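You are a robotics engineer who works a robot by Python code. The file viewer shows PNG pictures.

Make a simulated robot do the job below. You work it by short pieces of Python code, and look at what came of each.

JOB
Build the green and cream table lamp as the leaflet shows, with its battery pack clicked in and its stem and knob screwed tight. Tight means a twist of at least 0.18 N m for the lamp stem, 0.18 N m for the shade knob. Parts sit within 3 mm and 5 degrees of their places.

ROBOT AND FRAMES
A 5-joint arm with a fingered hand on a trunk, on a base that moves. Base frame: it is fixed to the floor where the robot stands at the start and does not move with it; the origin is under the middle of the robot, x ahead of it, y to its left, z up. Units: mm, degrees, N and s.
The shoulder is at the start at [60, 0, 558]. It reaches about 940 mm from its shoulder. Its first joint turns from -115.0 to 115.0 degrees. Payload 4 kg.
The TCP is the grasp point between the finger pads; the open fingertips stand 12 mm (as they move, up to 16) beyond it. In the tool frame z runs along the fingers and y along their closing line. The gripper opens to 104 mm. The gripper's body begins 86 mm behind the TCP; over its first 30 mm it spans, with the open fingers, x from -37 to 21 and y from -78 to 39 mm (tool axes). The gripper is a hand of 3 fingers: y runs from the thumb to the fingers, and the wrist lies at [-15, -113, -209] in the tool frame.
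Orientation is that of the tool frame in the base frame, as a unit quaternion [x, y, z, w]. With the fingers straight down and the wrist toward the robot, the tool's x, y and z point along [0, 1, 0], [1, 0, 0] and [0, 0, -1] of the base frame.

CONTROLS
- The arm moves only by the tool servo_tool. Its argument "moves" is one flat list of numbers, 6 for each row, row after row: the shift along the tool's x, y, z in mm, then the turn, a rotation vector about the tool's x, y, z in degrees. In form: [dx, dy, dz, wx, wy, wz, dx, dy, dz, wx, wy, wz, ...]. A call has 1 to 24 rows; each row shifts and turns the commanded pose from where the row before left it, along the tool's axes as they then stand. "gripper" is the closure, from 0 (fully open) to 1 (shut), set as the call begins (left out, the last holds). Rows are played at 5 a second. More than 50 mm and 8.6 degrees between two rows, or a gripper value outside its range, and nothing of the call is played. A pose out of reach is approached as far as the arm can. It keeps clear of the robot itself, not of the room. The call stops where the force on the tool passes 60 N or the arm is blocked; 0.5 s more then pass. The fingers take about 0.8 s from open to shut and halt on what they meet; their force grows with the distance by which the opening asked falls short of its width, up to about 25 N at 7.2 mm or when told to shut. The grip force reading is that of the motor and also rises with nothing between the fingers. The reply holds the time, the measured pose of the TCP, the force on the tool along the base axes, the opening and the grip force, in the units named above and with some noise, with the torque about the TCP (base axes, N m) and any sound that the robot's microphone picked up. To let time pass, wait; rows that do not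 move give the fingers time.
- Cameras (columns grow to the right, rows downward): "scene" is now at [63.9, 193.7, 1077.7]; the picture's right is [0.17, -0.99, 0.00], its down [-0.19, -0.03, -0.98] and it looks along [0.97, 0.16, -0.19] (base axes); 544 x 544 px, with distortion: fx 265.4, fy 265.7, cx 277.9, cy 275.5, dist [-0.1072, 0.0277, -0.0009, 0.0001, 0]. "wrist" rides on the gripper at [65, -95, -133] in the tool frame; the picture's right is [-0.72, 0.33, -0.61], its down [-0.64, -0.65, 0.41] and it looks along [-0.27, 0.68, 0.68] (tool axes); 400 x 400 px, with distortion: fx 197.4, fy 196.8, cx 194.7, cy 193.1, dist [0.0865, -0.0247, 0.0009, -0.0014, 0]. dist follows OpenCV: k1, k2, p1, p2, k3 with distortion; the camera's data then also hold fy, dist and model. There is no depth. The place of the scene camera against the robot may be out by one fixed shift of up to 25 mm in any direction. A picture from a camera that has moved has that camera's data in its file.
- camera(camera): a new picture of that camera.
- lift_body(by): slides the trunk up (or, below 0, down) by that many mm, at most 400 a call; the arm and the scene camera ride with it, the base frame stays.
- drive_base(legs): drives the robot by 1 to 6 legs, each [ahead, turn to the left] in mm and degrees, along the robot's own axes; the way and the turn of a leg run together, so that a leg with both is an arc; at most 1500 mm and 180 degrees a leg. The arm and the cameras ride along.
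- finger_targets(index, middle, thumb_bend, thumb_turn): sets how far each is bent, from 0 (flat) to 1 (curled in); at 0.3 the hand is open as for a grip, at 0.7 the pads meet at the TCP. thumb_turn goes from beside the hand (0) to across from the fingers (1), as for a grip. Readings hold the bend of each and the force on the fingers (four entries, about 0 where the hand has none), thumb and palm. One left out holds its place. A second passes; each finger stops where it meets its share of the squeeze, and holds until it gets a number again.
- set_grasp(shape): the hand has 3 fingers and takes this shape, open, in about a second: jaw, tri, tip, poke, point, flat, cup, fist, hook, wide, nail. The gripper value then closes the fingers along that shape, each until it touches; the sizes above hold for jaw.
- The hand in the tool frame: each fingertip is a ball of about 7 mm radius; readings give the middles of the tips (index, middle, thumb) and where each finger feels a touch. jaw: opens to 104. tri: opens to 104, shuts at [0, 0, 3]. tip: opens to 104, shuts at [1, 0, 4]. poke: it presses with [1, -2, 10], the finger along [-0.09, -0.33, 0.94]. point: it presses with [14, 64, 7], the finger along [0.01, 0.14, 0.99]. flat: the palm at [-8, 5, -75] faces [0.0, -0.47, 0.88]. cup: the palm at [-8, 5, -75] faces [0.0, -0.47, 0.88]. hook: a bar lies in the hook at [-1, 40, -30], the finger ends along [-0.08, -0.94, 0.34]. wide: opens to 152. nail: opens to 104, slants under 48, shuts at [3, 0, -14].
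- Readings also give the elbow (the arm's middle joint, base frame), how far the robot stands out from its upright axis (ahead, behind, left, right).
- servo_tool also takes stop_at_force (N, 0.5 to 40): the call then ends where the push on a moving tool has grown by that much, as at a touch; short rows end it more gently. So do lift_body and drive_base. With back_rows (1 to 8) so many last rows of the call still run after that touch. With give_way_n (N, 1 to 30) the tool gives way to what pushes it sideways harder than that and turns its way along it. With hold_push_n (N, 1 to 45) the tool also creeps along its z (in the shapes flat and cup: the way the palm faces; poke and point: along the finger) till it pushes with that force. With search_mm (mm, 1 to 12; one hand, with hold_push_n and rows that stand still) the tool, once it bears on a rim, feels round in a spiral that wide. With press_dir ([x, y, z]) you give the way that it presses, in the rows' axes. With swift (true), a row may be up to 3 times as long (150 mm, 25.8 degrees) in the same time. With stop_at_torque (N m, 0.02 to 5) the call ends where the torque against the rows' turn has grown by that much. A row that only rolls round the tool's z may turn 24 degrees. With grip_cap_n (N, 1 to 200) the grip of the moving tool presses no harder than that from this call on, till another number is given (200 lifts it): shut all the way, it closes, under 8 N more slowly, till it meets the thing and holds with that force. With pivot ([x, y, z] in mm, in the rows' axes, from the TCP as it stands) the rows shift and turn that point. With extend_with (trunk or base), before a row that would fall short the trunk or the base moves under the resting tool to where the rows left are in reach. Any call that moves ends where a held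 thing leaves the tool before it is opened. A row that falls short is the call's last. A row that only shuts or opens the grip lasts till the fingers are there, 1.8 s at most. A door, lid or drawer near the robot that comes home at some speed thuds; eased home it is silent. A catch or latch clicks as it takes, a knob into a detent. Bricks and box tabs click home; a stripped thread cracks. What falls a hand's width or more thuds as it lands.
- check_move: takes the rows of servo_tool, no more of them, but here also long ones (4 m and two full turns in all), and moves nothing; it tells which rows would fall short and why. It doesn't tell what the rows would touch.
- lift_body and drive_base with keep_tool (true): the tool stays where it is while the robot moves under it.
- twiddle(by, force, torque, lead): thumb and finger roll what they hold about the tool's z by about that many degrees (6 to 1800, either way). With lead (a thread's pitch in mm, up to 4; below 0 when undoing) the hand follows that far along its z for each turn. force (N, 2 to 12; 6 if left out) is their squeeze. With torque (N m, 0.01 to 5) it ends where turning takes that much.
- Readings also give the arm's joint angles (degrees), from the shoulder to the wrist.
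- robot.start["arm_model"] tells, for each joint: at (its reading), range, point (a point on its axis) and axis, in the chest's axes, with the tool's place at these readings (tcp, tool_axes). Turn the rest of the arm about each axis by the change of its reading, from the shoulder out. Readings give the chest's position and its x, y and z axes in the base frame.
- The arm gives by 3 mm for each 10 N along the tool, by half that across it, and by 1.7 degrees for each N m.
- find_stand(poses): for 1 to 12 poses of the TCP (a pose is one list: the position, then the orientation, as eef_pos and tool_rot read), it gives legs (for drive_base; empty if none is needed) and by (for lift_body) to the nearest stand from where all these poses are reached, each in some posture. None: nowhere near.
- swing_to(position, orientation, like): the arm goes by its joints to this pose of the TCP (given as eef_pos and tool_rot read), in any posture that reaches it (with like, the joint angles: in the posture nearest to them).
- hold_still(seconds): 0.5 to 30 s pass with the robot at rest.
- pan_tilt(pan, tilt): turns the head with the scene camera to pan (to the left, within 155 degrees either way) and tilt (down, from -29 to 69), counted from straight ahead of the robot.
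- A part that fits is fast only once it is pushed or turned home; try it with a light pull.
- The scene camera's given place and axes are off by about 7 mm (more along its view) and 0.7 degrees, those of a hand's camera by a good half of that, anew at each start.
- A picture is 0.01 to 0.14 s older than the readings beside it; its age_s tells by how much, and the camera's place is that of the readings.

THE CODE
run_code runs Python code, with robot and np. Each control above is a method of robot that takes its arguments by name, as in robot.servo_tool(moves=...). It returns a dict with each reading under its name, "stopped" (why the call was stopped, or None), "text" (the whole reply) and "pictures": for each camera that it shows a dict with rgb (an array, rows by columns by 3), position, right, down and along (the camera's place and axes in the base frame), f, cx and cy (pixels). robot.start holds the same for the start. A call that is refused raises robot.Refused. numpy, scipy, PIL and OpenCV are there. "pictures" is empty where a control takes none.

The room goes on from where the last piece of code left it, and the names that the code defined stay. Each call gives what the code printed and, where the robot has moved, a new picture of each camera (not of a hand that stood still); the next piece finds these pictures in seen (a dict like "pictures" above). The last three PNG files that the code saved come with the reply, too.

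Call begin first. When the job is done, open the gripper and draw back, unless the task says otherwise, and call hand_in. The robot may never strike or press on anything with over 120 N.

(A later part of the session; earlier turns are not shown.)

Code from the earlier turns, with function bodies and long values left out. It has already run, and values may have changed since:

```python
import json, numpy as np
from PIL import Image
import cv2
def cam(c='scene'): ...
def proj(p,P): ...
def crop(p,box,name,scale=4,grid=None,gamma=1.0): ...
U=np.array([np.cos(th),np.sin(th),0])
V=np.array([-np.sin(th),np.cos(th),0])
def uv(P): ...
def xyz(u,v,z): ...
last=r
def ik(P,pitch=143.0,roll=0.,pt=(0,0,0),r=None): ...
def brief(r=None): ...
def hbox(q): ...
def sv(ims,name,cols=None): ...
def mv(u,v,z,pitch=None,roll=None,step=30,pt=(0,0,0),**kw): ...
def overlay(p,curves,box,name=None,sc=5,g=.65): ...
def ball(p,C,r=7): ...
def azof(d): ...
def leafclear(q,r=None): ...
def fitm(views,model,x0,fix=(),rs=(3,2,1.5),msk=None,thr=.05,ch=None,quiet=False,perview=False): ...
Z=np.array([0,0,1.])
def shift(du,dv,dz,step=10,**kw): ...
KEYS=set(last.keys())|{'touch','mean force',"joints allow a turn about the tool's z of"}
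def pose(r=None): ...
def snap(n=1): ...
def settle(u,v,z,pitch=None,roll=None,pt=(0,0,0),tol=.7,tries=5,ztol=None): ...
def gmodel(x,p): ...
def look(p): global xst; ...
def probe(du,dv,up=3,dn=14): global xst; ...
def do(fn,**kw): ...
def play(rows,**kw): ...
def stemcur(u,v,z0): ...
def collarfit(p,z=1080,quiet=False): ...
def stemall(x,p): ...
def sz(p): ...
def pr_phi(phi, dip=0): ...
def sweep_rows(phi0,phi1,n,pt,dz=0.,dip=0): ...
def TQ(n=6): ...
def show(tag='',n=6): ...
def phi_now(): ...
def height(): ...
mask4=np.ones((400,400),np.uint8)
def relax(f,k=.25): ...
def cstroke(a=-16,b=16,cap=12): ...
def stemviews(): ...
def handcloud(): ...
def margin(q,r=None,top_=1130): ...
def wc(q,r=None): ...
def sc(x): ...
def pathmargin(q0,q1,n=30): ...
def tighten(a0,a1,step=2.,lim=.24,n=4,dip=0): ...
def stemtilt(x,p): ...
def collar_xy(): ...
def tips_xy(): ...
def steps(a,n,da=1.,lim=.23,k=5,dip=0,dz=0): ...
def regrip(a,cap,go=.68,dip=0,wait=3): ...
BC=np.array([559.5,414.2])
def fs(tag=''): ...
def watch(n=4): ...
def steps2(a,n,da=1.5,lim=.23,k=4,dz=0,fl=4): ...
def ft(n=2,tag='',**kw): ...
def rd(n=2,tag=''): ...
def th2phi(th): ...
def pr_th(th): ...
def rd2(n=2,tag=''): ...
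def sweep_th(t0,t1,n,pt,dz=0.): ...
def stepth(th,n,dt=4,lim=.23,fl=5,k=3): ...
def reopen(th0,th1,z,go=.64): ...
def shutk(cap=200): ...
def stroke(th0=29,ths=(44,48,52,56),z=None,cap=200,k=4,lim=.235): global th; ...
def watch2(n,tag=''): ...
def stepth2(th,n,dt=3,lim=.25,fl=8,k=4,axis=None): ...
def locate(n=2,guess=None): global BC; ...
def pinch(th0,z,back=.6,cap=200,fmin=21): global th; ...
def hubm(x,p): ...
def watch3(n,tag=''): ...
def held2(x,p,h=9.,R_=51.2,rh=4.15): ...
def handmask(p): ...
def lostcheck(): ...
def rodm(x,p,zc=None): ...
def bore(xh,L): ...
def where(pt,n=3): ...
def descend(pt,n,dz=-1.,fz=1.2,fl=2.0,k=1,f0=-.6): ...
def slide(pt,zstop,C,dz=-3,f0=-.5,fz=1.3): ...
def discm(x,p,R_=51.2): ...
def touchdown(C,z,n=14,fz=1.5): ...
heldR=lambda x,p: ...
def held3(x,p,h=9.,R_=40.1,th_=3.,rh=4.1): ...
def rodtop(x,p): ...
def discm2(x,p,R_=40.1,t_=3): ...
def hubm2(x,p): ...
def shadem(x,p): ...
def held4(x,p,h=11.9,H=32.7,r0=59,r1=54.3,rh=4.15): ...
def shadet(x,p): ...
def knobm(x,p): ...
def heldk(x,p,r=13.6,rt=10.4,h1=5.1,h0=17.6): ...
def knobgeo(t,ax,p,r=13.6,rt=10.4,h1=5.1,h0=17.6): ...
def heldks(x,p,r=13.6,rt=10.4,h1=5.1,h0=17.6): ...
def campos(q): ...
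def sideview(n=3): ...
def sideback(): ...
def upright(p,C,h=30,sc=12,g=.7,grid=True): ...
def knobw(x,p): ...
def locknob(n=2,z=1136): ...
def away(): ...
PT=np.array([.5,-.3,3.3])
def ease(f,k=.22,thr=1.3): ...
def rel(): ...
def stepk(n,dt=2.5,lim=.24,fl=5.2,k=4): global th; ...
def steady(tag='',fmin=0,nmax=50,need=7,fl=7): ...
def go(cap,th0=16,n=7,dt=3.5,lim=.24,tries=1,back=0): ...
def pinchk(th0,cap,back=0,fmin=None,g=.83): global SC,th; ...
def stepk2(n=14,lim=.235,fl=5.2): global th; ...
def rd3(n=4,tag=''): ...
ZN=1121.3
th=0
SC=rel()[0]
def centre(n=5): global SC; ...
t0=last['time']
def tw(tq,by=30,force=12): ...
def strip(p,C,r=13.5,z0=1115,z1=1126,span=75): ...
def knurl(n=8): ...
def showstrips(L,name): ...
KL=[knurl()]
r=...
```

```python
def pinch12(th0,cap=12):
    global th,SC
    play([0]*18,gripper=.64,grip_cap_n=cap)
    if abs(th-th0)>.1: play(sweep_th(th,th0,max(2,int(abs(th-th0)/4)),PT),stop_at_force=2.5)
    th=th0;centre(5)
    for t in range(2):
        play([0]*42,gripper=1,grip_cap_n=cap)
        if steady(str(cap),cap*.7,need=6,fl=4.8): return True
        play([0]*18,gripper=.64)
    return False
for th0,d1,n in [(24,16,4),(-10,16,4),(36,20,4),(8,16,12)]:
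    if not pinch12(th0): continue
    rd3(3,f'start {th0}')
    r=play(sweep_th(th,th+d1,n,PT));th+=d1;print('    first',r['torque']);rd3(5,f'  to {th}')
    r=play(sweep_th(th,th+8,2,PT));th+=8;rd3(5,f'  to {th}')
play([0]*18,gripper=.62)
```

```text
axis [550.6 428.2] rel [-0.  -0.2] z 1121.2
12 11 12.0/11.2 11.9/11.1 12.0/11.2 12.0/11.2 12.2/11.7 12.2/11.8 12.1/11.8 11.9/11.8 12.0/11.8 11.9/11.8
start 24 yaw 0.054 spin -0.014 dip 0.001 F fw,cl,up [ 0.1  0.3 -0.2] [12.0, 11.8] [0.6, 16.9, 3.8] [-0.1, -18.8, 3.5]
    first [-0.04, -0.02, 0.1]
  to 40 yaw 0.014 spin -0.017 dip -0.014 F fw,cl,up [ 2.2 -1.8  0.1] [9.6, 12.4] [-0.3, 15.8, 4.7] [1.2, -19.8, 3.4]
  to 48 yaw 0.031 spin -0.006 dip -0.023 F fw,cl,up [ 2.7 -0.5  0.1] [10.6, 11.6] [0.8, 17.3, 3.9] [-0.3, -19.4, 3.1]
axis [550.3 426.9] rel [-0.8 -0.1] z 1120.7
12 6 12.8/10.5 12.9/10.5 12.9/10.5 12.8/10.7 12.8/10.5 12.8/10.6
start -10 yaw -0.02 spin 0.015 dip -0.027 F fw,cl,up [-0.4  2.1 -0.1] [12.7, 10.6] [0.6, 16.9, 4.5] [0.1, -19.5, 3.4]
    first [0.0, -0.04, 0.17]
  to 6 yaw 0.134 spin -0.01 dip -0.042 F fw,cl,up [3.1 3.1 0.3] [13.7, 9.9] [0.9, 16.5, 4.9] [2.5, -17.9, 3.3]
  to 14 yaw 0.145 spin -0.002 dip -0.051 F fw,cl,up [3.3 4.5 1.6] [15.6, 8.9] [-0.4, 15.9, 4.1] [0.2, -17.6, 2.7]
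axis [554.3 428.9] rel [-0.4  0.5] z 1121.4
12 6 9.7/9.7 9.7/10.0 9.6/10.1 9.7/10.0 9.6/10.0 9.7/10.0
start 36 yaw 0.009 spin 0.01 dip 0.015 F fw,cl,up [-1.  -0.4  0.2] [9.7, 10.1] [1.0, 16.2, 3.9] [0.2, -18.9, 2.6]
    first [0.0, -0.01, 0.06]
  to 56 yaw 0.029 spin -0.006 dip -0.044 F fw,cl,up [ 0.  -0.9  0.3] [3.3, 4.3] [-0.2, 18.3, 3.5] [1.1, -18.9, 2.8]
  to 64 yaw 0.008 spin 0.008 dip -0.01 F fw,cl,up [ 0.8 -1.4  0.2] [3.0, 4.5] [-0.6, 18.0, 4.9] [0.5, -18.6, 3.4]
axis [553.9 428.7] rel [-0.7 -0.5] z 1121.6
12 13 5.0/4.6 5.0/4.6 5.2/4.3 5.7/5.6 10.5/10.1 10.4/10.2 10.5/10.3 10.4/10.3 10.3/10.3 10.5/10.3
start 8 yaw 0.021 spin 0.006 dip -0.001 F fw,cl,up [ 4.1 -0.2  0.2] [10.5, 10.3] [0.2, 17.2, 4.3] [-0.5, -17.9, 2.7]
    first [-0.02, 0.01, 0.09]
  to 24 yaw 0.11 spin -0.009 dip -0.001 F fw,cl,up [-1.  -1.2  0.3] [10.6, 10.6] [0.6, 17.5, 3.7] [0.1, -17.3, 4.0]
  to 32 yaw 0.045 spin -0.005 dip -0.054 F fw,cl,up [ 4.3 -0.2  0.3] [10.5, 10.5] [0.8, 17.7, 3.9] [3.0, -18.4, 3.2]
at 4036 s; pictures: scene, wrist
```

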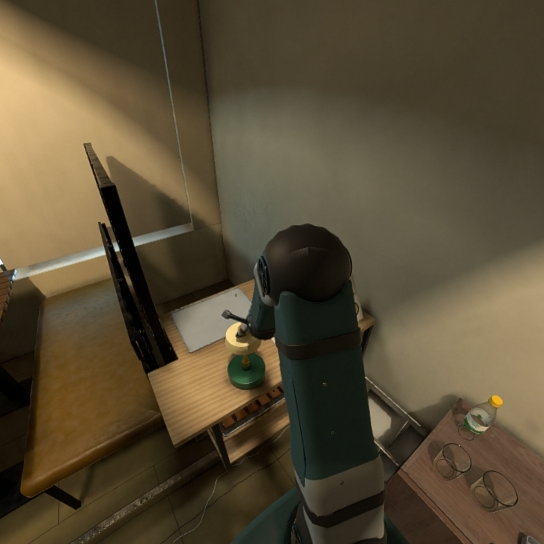

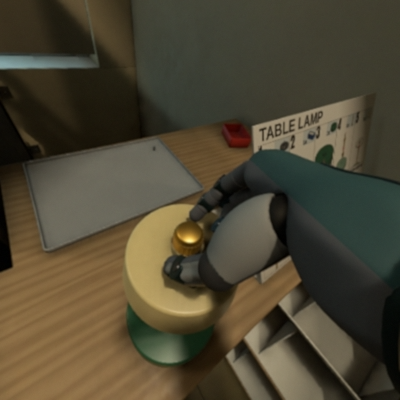

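```python
def pinchv(th0,cap):
    global th,SC
    play([0]*18,gripper=.64,grip_cap_n=12)
    play(sweep_th(th,th0-4,max(2,int(abs(th-th0+4)/4)),PT),stop_at_force=2.5);th=th0-4;centre(3)
    play(sweep_th(th,th0,2,PT));th=th0;centre(4)
    play([0]*42,gripper=1,grip_cap_n=12)
    if not steady('12',3,need=4,fl=4.8): return False
    play([0]*12,gripper=1,grip_cap_n=cap)
    if not steady(str(cap),cap*.78,need=7,fl=5.2): return False
    o=rd3(3,f'start {th0}');d=rel()[1];print('    rel',np.round(d,1))
    return abs(d[1])<2 and np.hypot(*o[3][:2])<3.5
def strokev(parts=((10,5),(3,2),(3,2),(3,2),(3,2)),lim=.225):
    global th
    best=0
    for d1,n in parts:
        r=play(sweep_th(th,th+d1,n,PT));th+=d1;t1=r['torque'][2];o=rd3(3,f'  to {th} first {t1}');best=max(best,o[0])
        if o[0]>lim or np.hypot(*o[3][:2])>5 or min(o[4])<8 or o[0]<best-.06: break
    if o[0]>.18: o=rd3(10,'  hold');print('    rel',np.round(rel()[1],1))
    play([0]*24,gripper=.62,grip_cap_n=12)
    return best,o[0]
res=[]
for t0_ in (-12,-15,-9):
    if pinchv(t0_,19):
        b=strokev();res.append(b);print('best',b)
        if b[0]>.21: break
play([0]*18,gripper=.62,grip_cap_n=12);print(res,rel()[0])
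```

```text
axis [554.2 428.3] rel [-0.7  0.5] z 1121.5
axis [554.7 428.2] rel [-0.5 -0.3] z 1121.1
12 4 4.5/5.2 4.5/5.2 4.4/5.2 4.4/5.2
19 stuck (7.6, 8.4)
axis [554.4 428.4] rel [-0.4 -0.3] z 1121.8
axis [553.9 427.9] rel [ 0.2 -0.7] z 1121.2
12 4 9.8/10.4 9.8/10.5 9.9/10.4 9.8/10.5
19 7 16.9/17.9 16.9/17.9 16.9/17.9 16.8/18.0 16.8/17.9 16.9/18.0 16.9/17.9
start -15 yaw 0.047 spin 0.003 dip -0.027 F fw,cl,up [ 0.2 -0.9  0.1] [16.9, 18.0] [0.1, 17.4, 3.9] [-0.1, -18.1, 3.1]
    rel [-0.6  0.7]
  to -5 first 0.05 yaw 0.057 spin 0.013 dip -0.011 F fw,cl,up [ 2.1 -0.4 -0. ] [17.2, 17.0] [-0.1, 16.4, 3.5] [0.7, -18.2, 3.6]
  to -2 first 0.11 yaw 0.104 spin -0.007 dip -0.001 F fw,cl,up [1.3 1.9 0.2] [18.8, 16.9] [-0.1, 16.4, 3.5] [-1.2, -17.8, 2.7]
  to 1 first 0.1 yaw 0.124 spin -0.006 dip -0.021 F fw,cl,up [-0.1  1.5  0.5] [18.2, 17.0] [1.2, 17.0, 3.9] [-0.1, -17.6, 2.4]
  to 4 first 0.19 yaw 0.154 spin -0.013 dip -0.037 F fw,cl,up [-1.8  1.1  0. ] [19.3, 18.3] [1.2, 17.0, 3.9] [-0.1, -17.6, 2.4]
  to 7 first 0.23 yaw 0.102 spin -0.032 dip -0.045 F fw,cl,up [ 3.3  1.5 -0.1] [17.2, 15.5] [0.8, 16.7, 3.9] [6.0, -15.5, 1.8]
best (np.float64(0.15356579107006052), np.float64(0.10231993076230879))
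axis [553.3 427.8] rel [-0.2 -0.5] z 1121.5
axis [553.2 427.6] rel [-0. -0.] z 1121.7
12 4 9.6/9.7 9.7/9.7 9.7/9.6 9.8/9.6
19 stuck (7.8, 7.4)
[(np.float64(0.15356579107006052), np.float64(0.10231993076230879))] [553.31204771 427.60339655]
at 4135 s; pictures: scene, wrist
```

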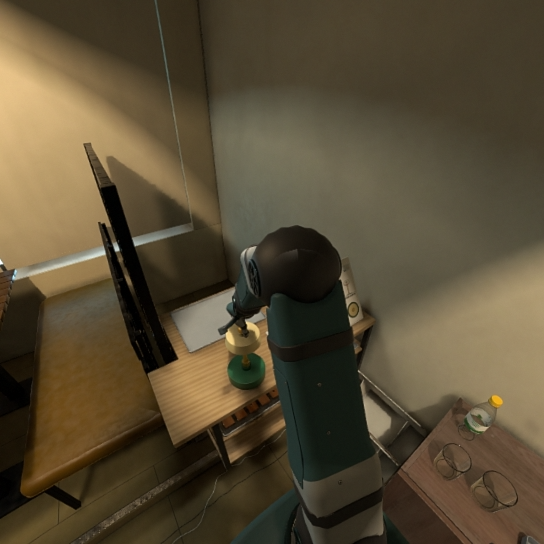

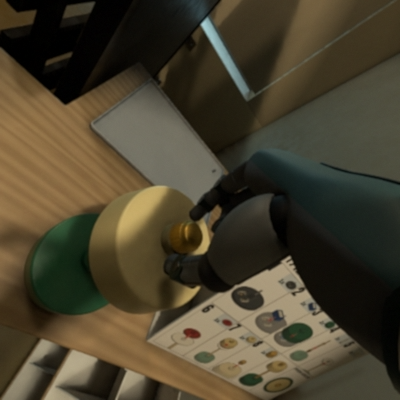

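```python
def phase(k):
    s,a,p=k;g=s.mean(2)[15:95].mean(0);g=g/cv2.GaussianBlur(g[None],(0,0),40)[0]-1
    w=np.exp(-((np.arange(len(a))-310)/90.)**2);c=(g*w*np.exp(-2j*np.pi*a/15)).sum()/w.sum()
    return round(np.degrees(np.angle(c))/24,2),round(abs(c),4)   # rises as the knob turns clockwise
def gauge():
    global th
    play([0]*18,gripper=.62,grip_cap_n=12)
    if abs(th)>.1: play(sweep_th(th,0,max(2,int(abs(th)/4)),PT),stop_at_force=2.5);th=0
    centre(3);k=knurl(6);KL.append(k);print('knurl',phase(k));return phase(k)[0]
print([phase(k) for k in KL]);gauge();gauge();showstrips(KL[-3:],'a.png')
```

```text
[(np.float64(3.96), np.float64(0.0312)), (np.float64(4.87), np.float64(0.0304)), (np.float64(5.85), np.float64(0.0326))]
axis [554.2 428.7] rel [ 0.1 -0.1] z 1121.2
knurl (np.float64(1.05), np.float64(0.0319))
axis [554.2 428.7] rel [ 0.1 -0. ] z 1121.3
knurl (np.float64(0.84), np.float64(0.0322))
at 4143 s; pictures: scene, wrist, a.png
```

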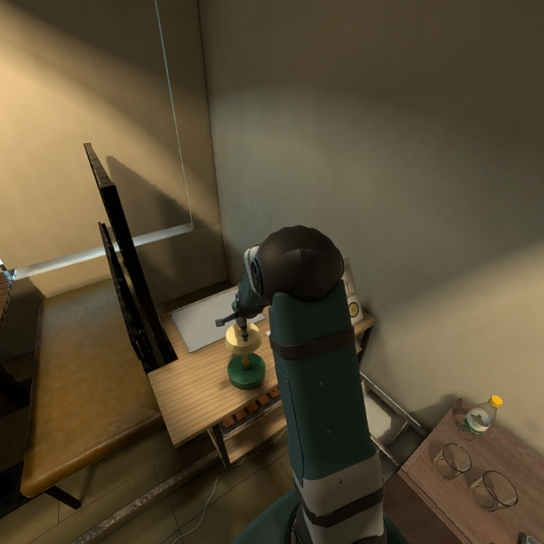

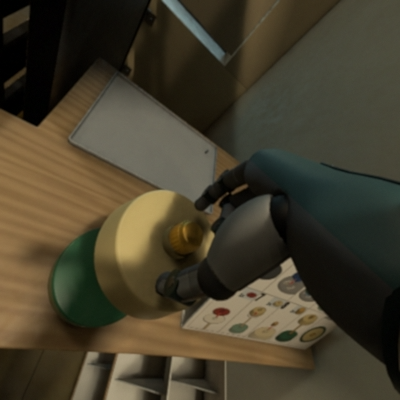

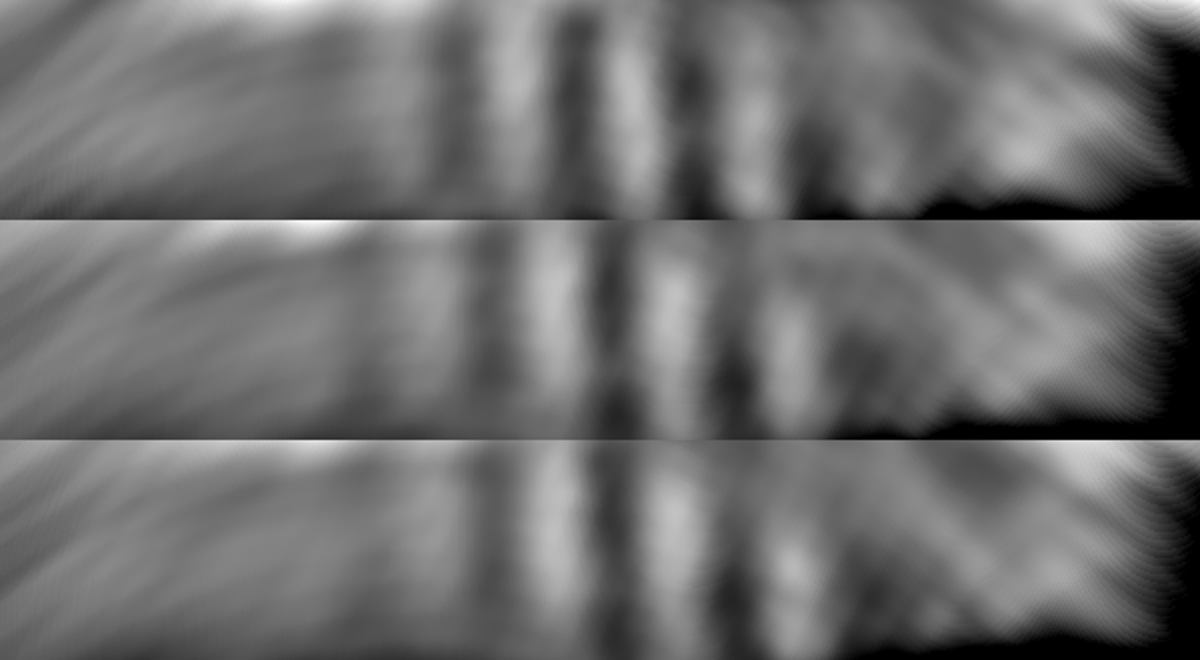

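```python
def fast(t0_,cap,d1=18,n=5,more=(3,3)):
    global th
    if not pinchv(t0_,cap): return None
    out=[]
    for d,nn in [(d1,n)]+[(m,1) for m in more]:
        r=play(sweep_th(th,th+d,nn,PT));th+=d;ts=[r['torque'][2]];f=uv(np.array(r['wrist_force']))
        for j in range(2 if ts[0]<.19 else 6):
            r=do('hold_still',seconds=.5);ts.append(r['torque'][2]);f=uv(np.array(r['mean force']))
            if ts[-1]<ts[0]-.09 or np.hypot(*f[:2])>5: break
        print('   to',th,ts,np.round(f,1),[r['finger forces'][k] for k in(0,4)],r['fingertips'][0][0],r['fingertips'][2][0]);out.append(ts)
        if np.mean(ts[:3])>.22 or np.hypot(*f[:2])>4.2 or ts[-1]<max(o[0] for o in out)-.08: break
    play([0]*24,gripper=.62,grip_cap_n=12);gauge();return out
res=[]
for t0_ in (-15,-13,-17,-11):
    o=fast(t0_,20)
    if o: res.append(o)
    if len(res)>=2: break
play([0]*18,gripper=.62,grip_cap_n=12);print(res)
```

```text
axis [553.6 428.4] rel [-0.6 -0.5] z 1121.9
axis [553.4 427.8] rel [-0.   0.6] z 1121.0
12 4 9.9/9.7 9.8/9.8 9.8/9.7 9.8/9.6
20 7 17.9/18.4 17.8/18.4 17.7/18.5 17.7/18.4 17.7/18.4 17.7/18.4 17.7/18.4
start -15 yaw 0.07 spin -0.004 dip -0.017 F fw,cl,up [-1.2 -0.6 -0.3] [17.8, 18.4] [-0.2, 17.1, 2.7] [0.8, -18.3, 1.9]
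    rel [ 0.4 -0.5]
   to 3 [0.14, 0.14, 0.16] [0.4 1.4 0. ] [18.4, 16.9] 0.6 -0.8
   to 6 [0.17, 0.23, 0.21] [1.1 1.8 0.1] [19.7, 17.7] -0.2 0.1
   to 9 [0.22, 0.2, 0.25, 0.24, 0.24, 0.2, 0.23] [ 1.3  1.1 -0.4] [20.0, 18.4] -0.2 0.1
axis [553.5 428.4] rel [-0.3  0.6] z 1121.3
knurl (np.float64(6.5), np.float64(0.0301))
axis [554.2 427.9] rel [-0.4  0.2] z 1122.0
axis [554. 428.] rel [-0.4  0.3] z 1121.7
12 4 10.0/9.6 10.0/9.7 9.8/9.7 10.0/9.7
20 7 18.3/18.2 18.3/18.2 18.2/18.2 18.1/18.3 18.2/18.3 18.2/18.3 18.1/18.3
start -13 yaw 0.027 spin 0.004 dip -0.017 F fw,cl,up [ 0.3 -0.1  0. ] [18.3, 18.3] [-0.1, 17.6, 4.2] [0.2, -18.1, 1.1]
    rel [-0.4  0.9]
   to 5 [0.15, 0.15] [-0.1  5.2 -0.1] [21.6, 15.8] -0.1 -1.4
axis [554.4 426.2] rel [ 3.4 -2.8] z 1121.7
knurl (np.float64(-3.86), np.float64(0.0055))
[[[0.14, 0.14, 0.16], [0.17, 0.23, 0.21], [0.22, 0.2, 0.25, 0.24, 0.24, 0.2, 0.23]], [[0.15, 0.15]]]
at 4210 s; pictures: scene, wrist
```

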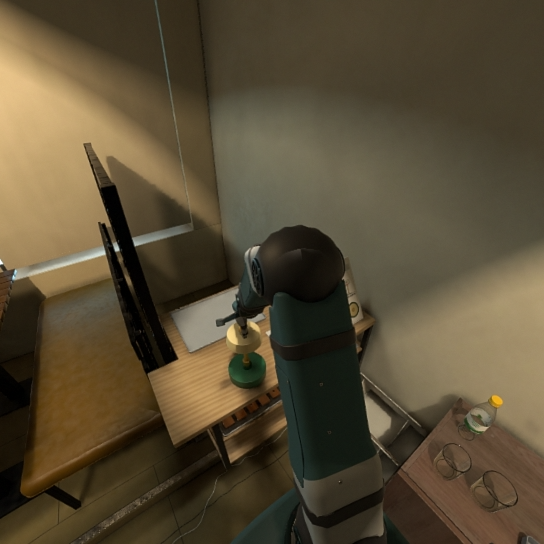

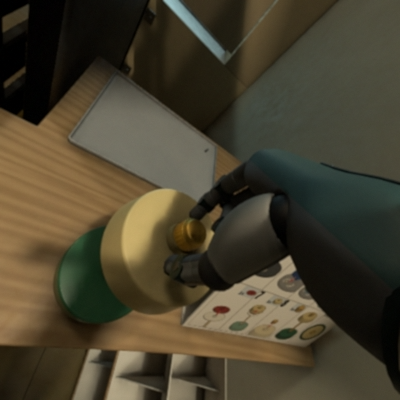

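```python
print(last['text']);rd3(3);x,d,m=rel();print(x,d,m)
p=snap(3);xsh=fitm([p],shadet,[*x,1113.6,0,0],fix=(2,),msk=mask4,perview=True,rs=(6,3,2,1.5),thr=.03);g=fitm([p],gmodel,[554,428],msk=mask4,perview=True,rs=(8,4,2,1.5))
overlay(p,[shadet(xsh,p)[0],gmodel(g,p)[0]]+[ball(p,p['tcp']+p['Rt']@np.array(t)) for t in p['tips']],(40,160,260,340),'a.png',sc=5)
```

```text
time: 4209.5
eef_pos: [693.4, 102.3, 1125.3]
tool_rot: [0.395, 0.919, -0.001, 0.001]
wrist_force: [0.2, 0.5, -0.4]
mean force: [-0.02, 0.03, -0.21]
torque: [0.03, -0.05, -0.04]
width: 38.5
grip_force: 0.1
shape: tip
bend: [0.55, 0.93, 0.56, 1.0]
finger forces: [0.0, 0.0, 0.1, 0.0, 0.1, 0.1]
fingertips: [[-0.9, 26.3, 4.2], [-8.2, -2.4, -47.9], [0.2, -27.2, 2.8]]
joint angles: [17.0, 26.6, 0.0, 112.8, 0.0, 3.7, -0.1]
elbow: [430.2, -166.5, 1582.2]
joints allow a turn about the tool's z of: [0.0, 0.0]
trunk travel left (down, up): [-806.0, 184.0]
robot x, y, heading: [270.3, -345.6, 60.2]
stands out: [649.0, 286.0, 326.0, 326.0]
chest position: [268.1, -344.4, 1292.0]
chest axes: [[0.4956, 0.8686, 0.0], [-0.8686, 0.4956, 0.0], [0.0, 0.0, 1.0]]
head pan, tilt: [-34.9, 35.1]
 yaw -0.023 spin 0.008 dip -0.007 F fw,cl,up [-0.1  0.  -0.1] [0.0, 0.1] [-0.9, 26.3, 4.2] [0.2, -27.2, 2.8]
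[553.35844466 426.78418946] [ 0.27410382 -1.44674218] [ 554.82103141  426.61379041 1121.64154007]
[ 554.3  426.8 1113.6   -6.7   -4.6] n 50 mad 0.46
[560.  431.7] n 23 mad 0.19
at 4212 s; pictures: scene, wrist, a.png
```

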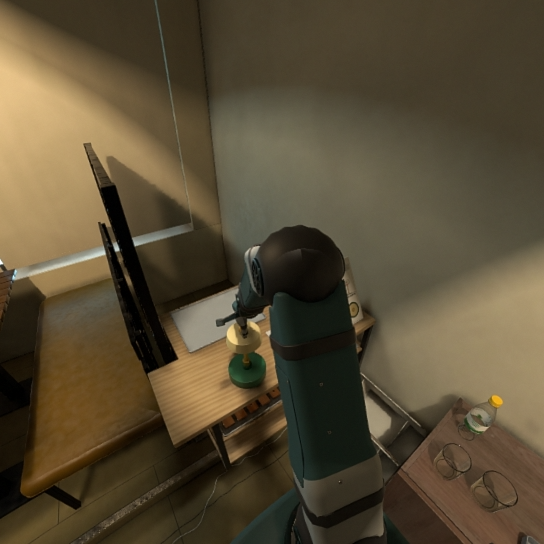

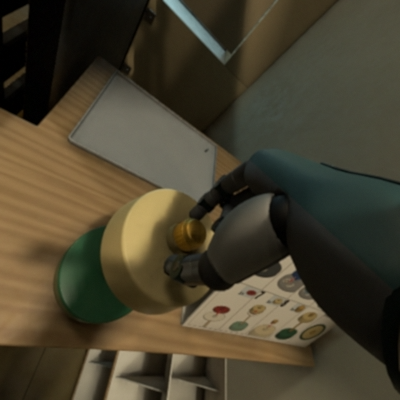

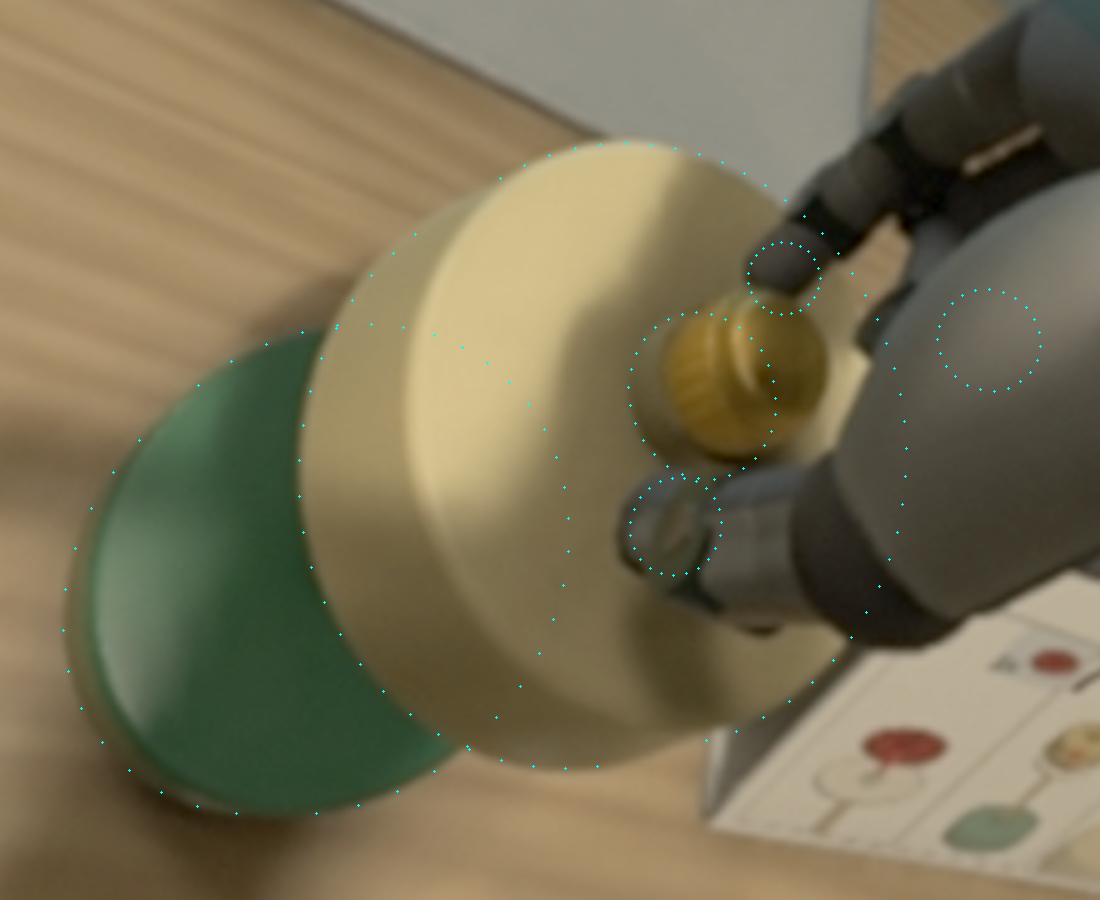

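```python
play([0]*24,gripper=.4);p=snap(3)
xsh=fitm([p],shadet,[559.5,431,1113.6,0,0],fix=(2,),msk=mask4,perview=True,rs=(4,3,2,1.5),thr=.03);SC=xsh[:2].copy()
r=shift(0,0,65,step=10,stop_at_force=2.5);print(r['stopped']);print(locate(2,[559.3,431.3]))
play([0]*18,gripper=.6)
SV=(SC[0]+100,SC[1]-35,1068,115,-20);q,e=ik(xyz(*SV[:3]),*SV[3:]);print(hbox(q),leafclear(q))
ps3=sideview(4)
u,v,z,pi,ro=SV;FV=[ps3]
for vv,zz in ((v-45,1000),(v-55,950)):
    q,e=ik(xyz(u,vv,zz),pi,ro);print(np.round(q),e,hbox(q),campos(q)[0])
    if e<.5 and hbox(q)[0][2]>895:
        p0=uv(pose()[0]);mv(u,vv,p0[2],pi,ro,stop_at_force=2.5);r=mv(u,vv,zz,pi,ro,step=20,stop_at_force=2.5);FV.append(snap(4))
Image.fromarray(upright(ps3,xyz(*SC,1105),h=65,sc=6)).save('a.png')
Image.fromarray(upright(FV[1],xyz(*SC,1015),h=145,sc=3,grid=False)).save('b.png')
Image.fromarray(upright(FV[-1],xyz(*SC,930),h=80,sc=6)).save('c.png')
```

```text
[5.6020e+02 4.3000e+02 1.1136e+03 4.0000e+00 4.0000e-01] n 51 mad 0.26
None
[559.61535695 431.34269371]
(array([ 506.,  219., 1021.]), array([ 710.,  472., 1221.])) [605, 324, 208]
cam [ 532.  290. 1122.] None
[ 29.  49.   0. 129.   0. -63. -20.] 3.954802995279524e-11 (array([502., 178., 953.]), array([ 712.,  427., 1153.])) [ 529.51109726  246.62634134 1052.37598582]
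[ 30.  58.   0. 126.   0. -69. -20.] 1.2710574864626038e-13 (array([502., 169., 903.]), array([ 713.,  417., 1103.])) [ 528.53503061  237.87343717 1002.37608453]
at 4238 s; pictures: scene, wrist, a.png, b.png, c.png
```

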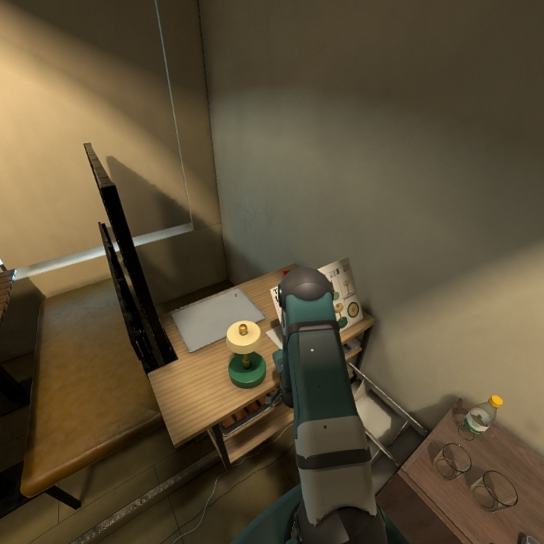

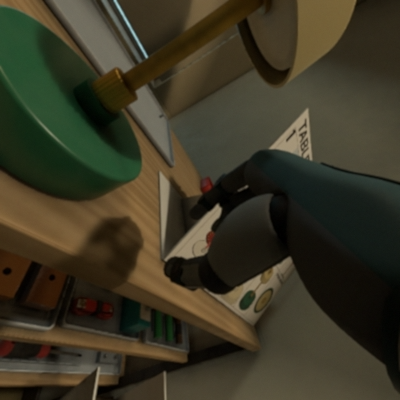

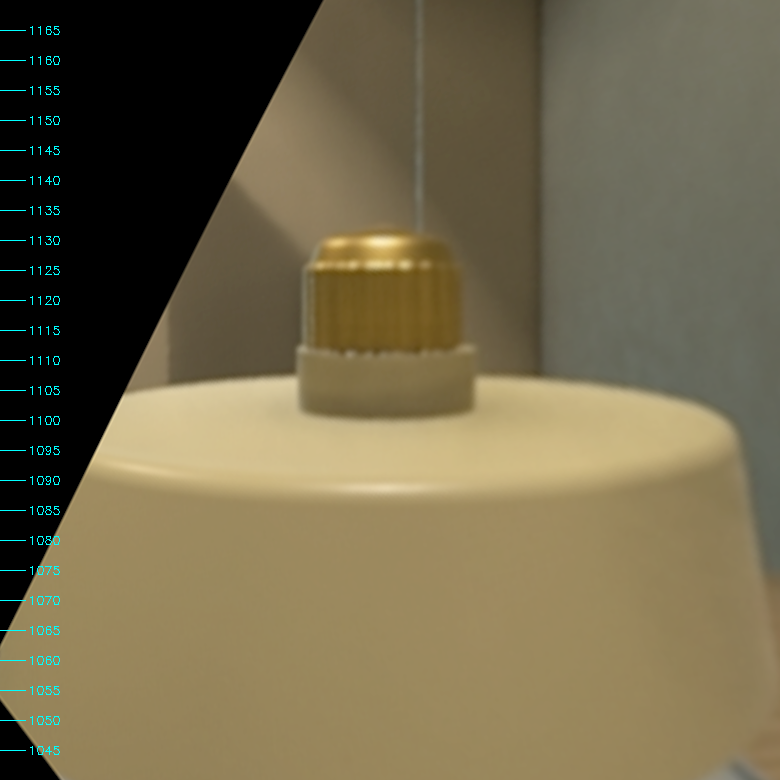

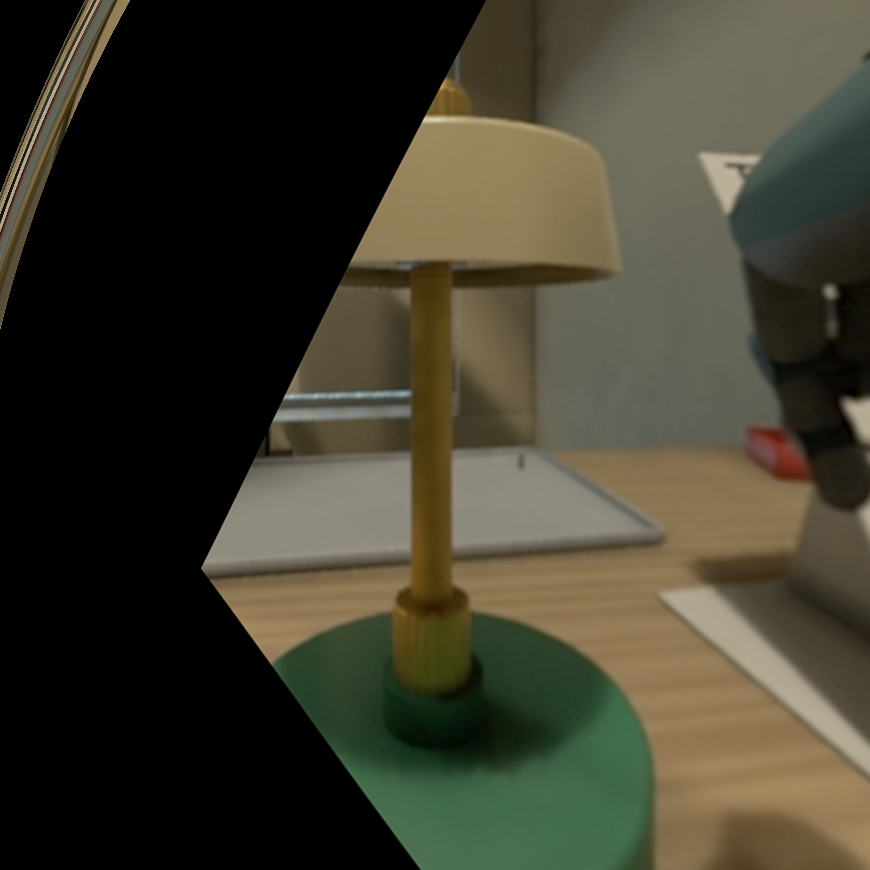

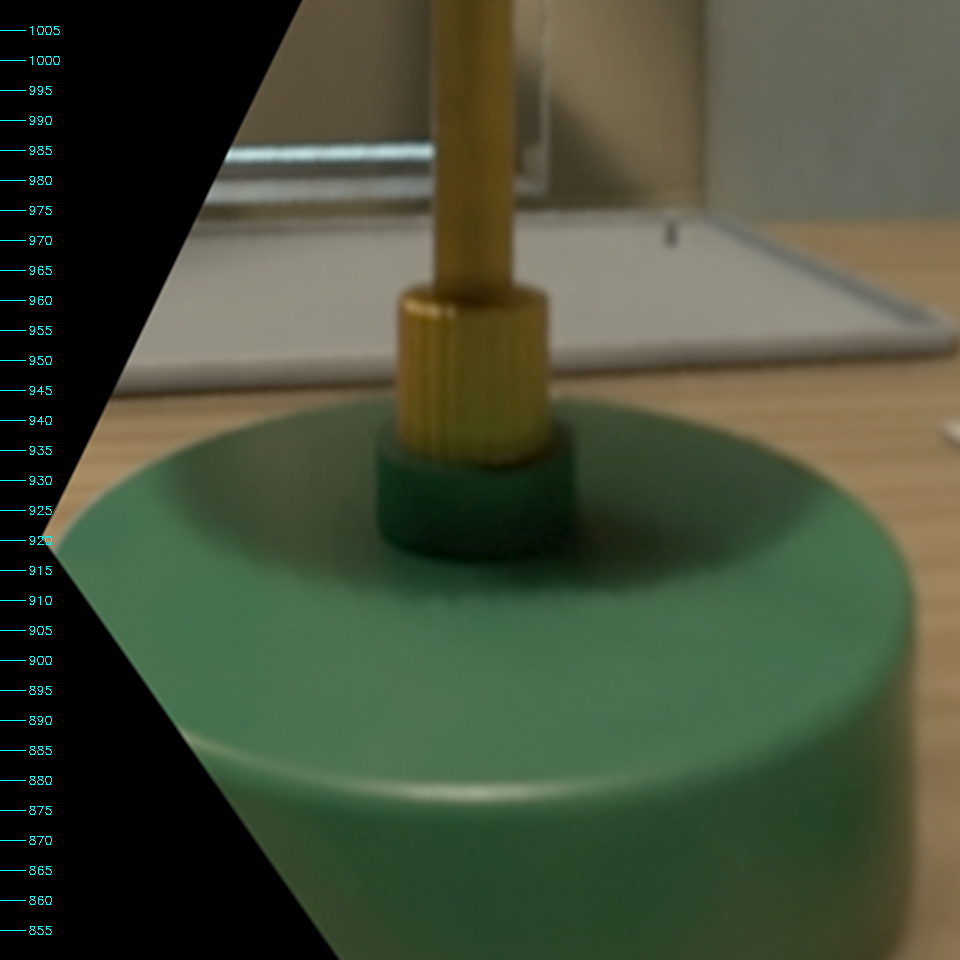

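```python
p0=uv(pose()[0]);r=mv(p0[0]-10,p0[1]-20,1010,pi,ro,step=20,stop_at_force=2.5);r=mv(p0[0]-10,p0[1]-20,1220,pi,ro,step=25,stop_at_force=2.5);print(r['stopped'])
mv(600,300,1230,125,0);play([0]*24,gripper=0,grip_cap_n=200);do('set_grasp',shape='jaw');do('hold_still',seconds=2);fs();brief()
print([k for k in KEYS if 'hear' in k or 'sound' in k])
p=snap(3);print(fitm([p],gmodel,BC+.6,msk=mask4,perview=True,rs=(5,3,2,1.5))-[.7,.4])
s=cam('scene');crop(s,(150,250,390,430),'a.png',scale=4,gamma=.8)
```

```text
None
 None jaw [0.32, 0.3, 0.3, 0.97] [[5.6, 58.0, 1.6], [-11.1, 58.4, 3.2], [-0.6, -59.8, 1.6]] [0.1, 0.0, 0.0, 0.0, 0.0, 0.0] 100.8 0.0 None
t 4260.0 stop None uvz [ 599.   298.5 1231.9] q [27.3, -3.5, 0.0, 141.8, 0.0, -13.8, 0.0] F [0.7, 0.4, 0.5] T [0.0, 0.0, -0.01] w 100.8 g 0.0 chestz 1292.0 {}
[]
[559.6 431.3] n 18 mad 0.1
[558.88454627 430.92210904]
at 4261 s; pictures: scene, wrist, a.png
```

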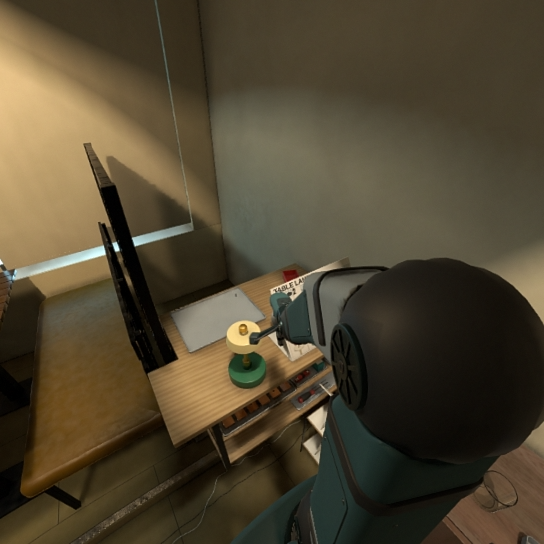

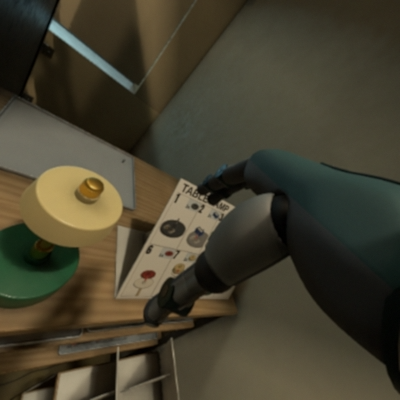

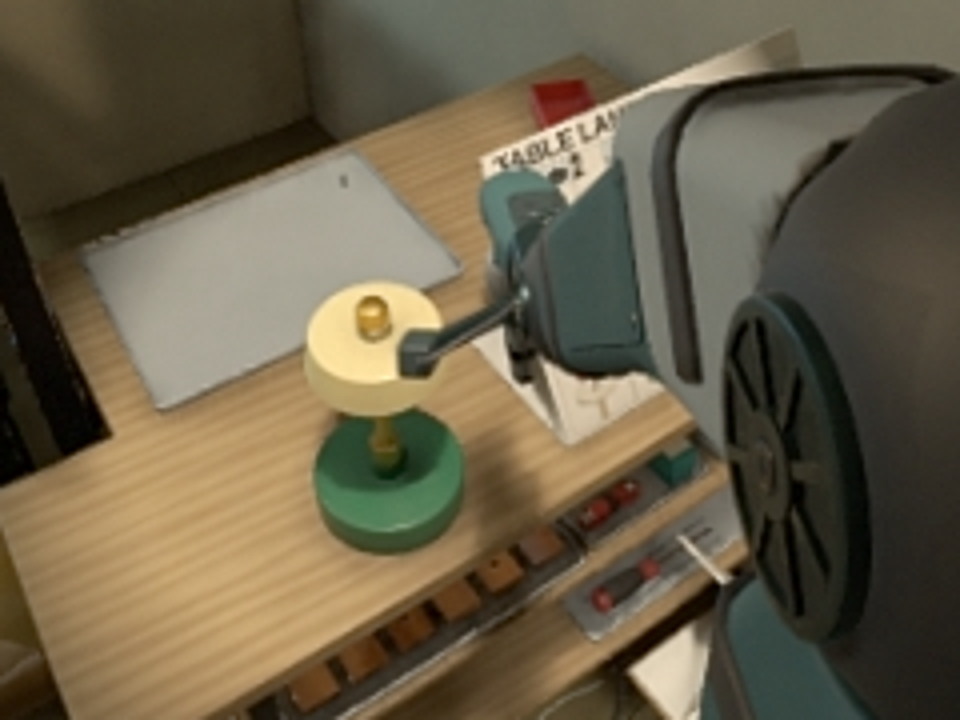

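```python
r=do('lift_body',by=120);brief();do('hold_still',seconds=2)
```

```text
t 4262.6 stop None uvz [ 599.1  299.4 1349.7] q [27.2, -3.3, 0.0, 141.8, 0.0, -14.0, 0.0] F [-0.7, -0.2, 0.4] T [-0.01, 0.02, 0.0] w 100.8 g 0.1 chestz 1412.8 {}
at 4265 s; pictures: scene, wrist
```

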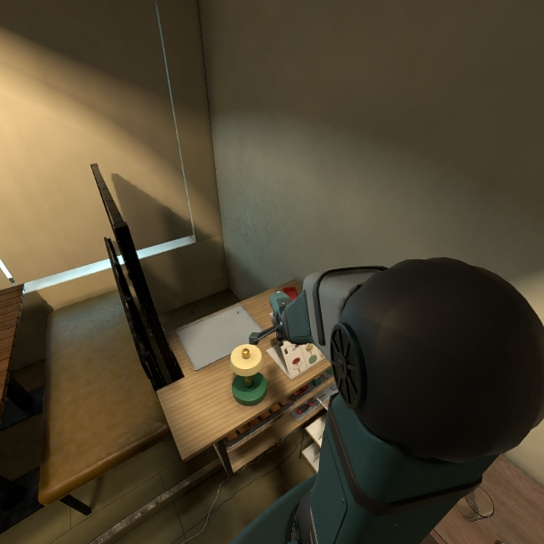

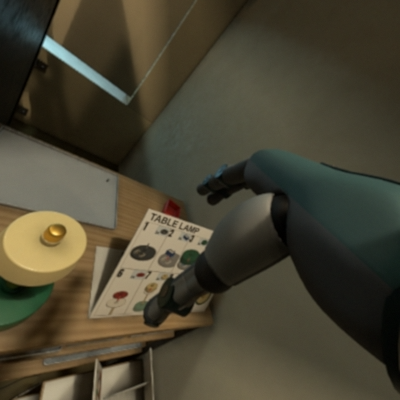

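Request:
hand_in()

```text
Handed in.
```

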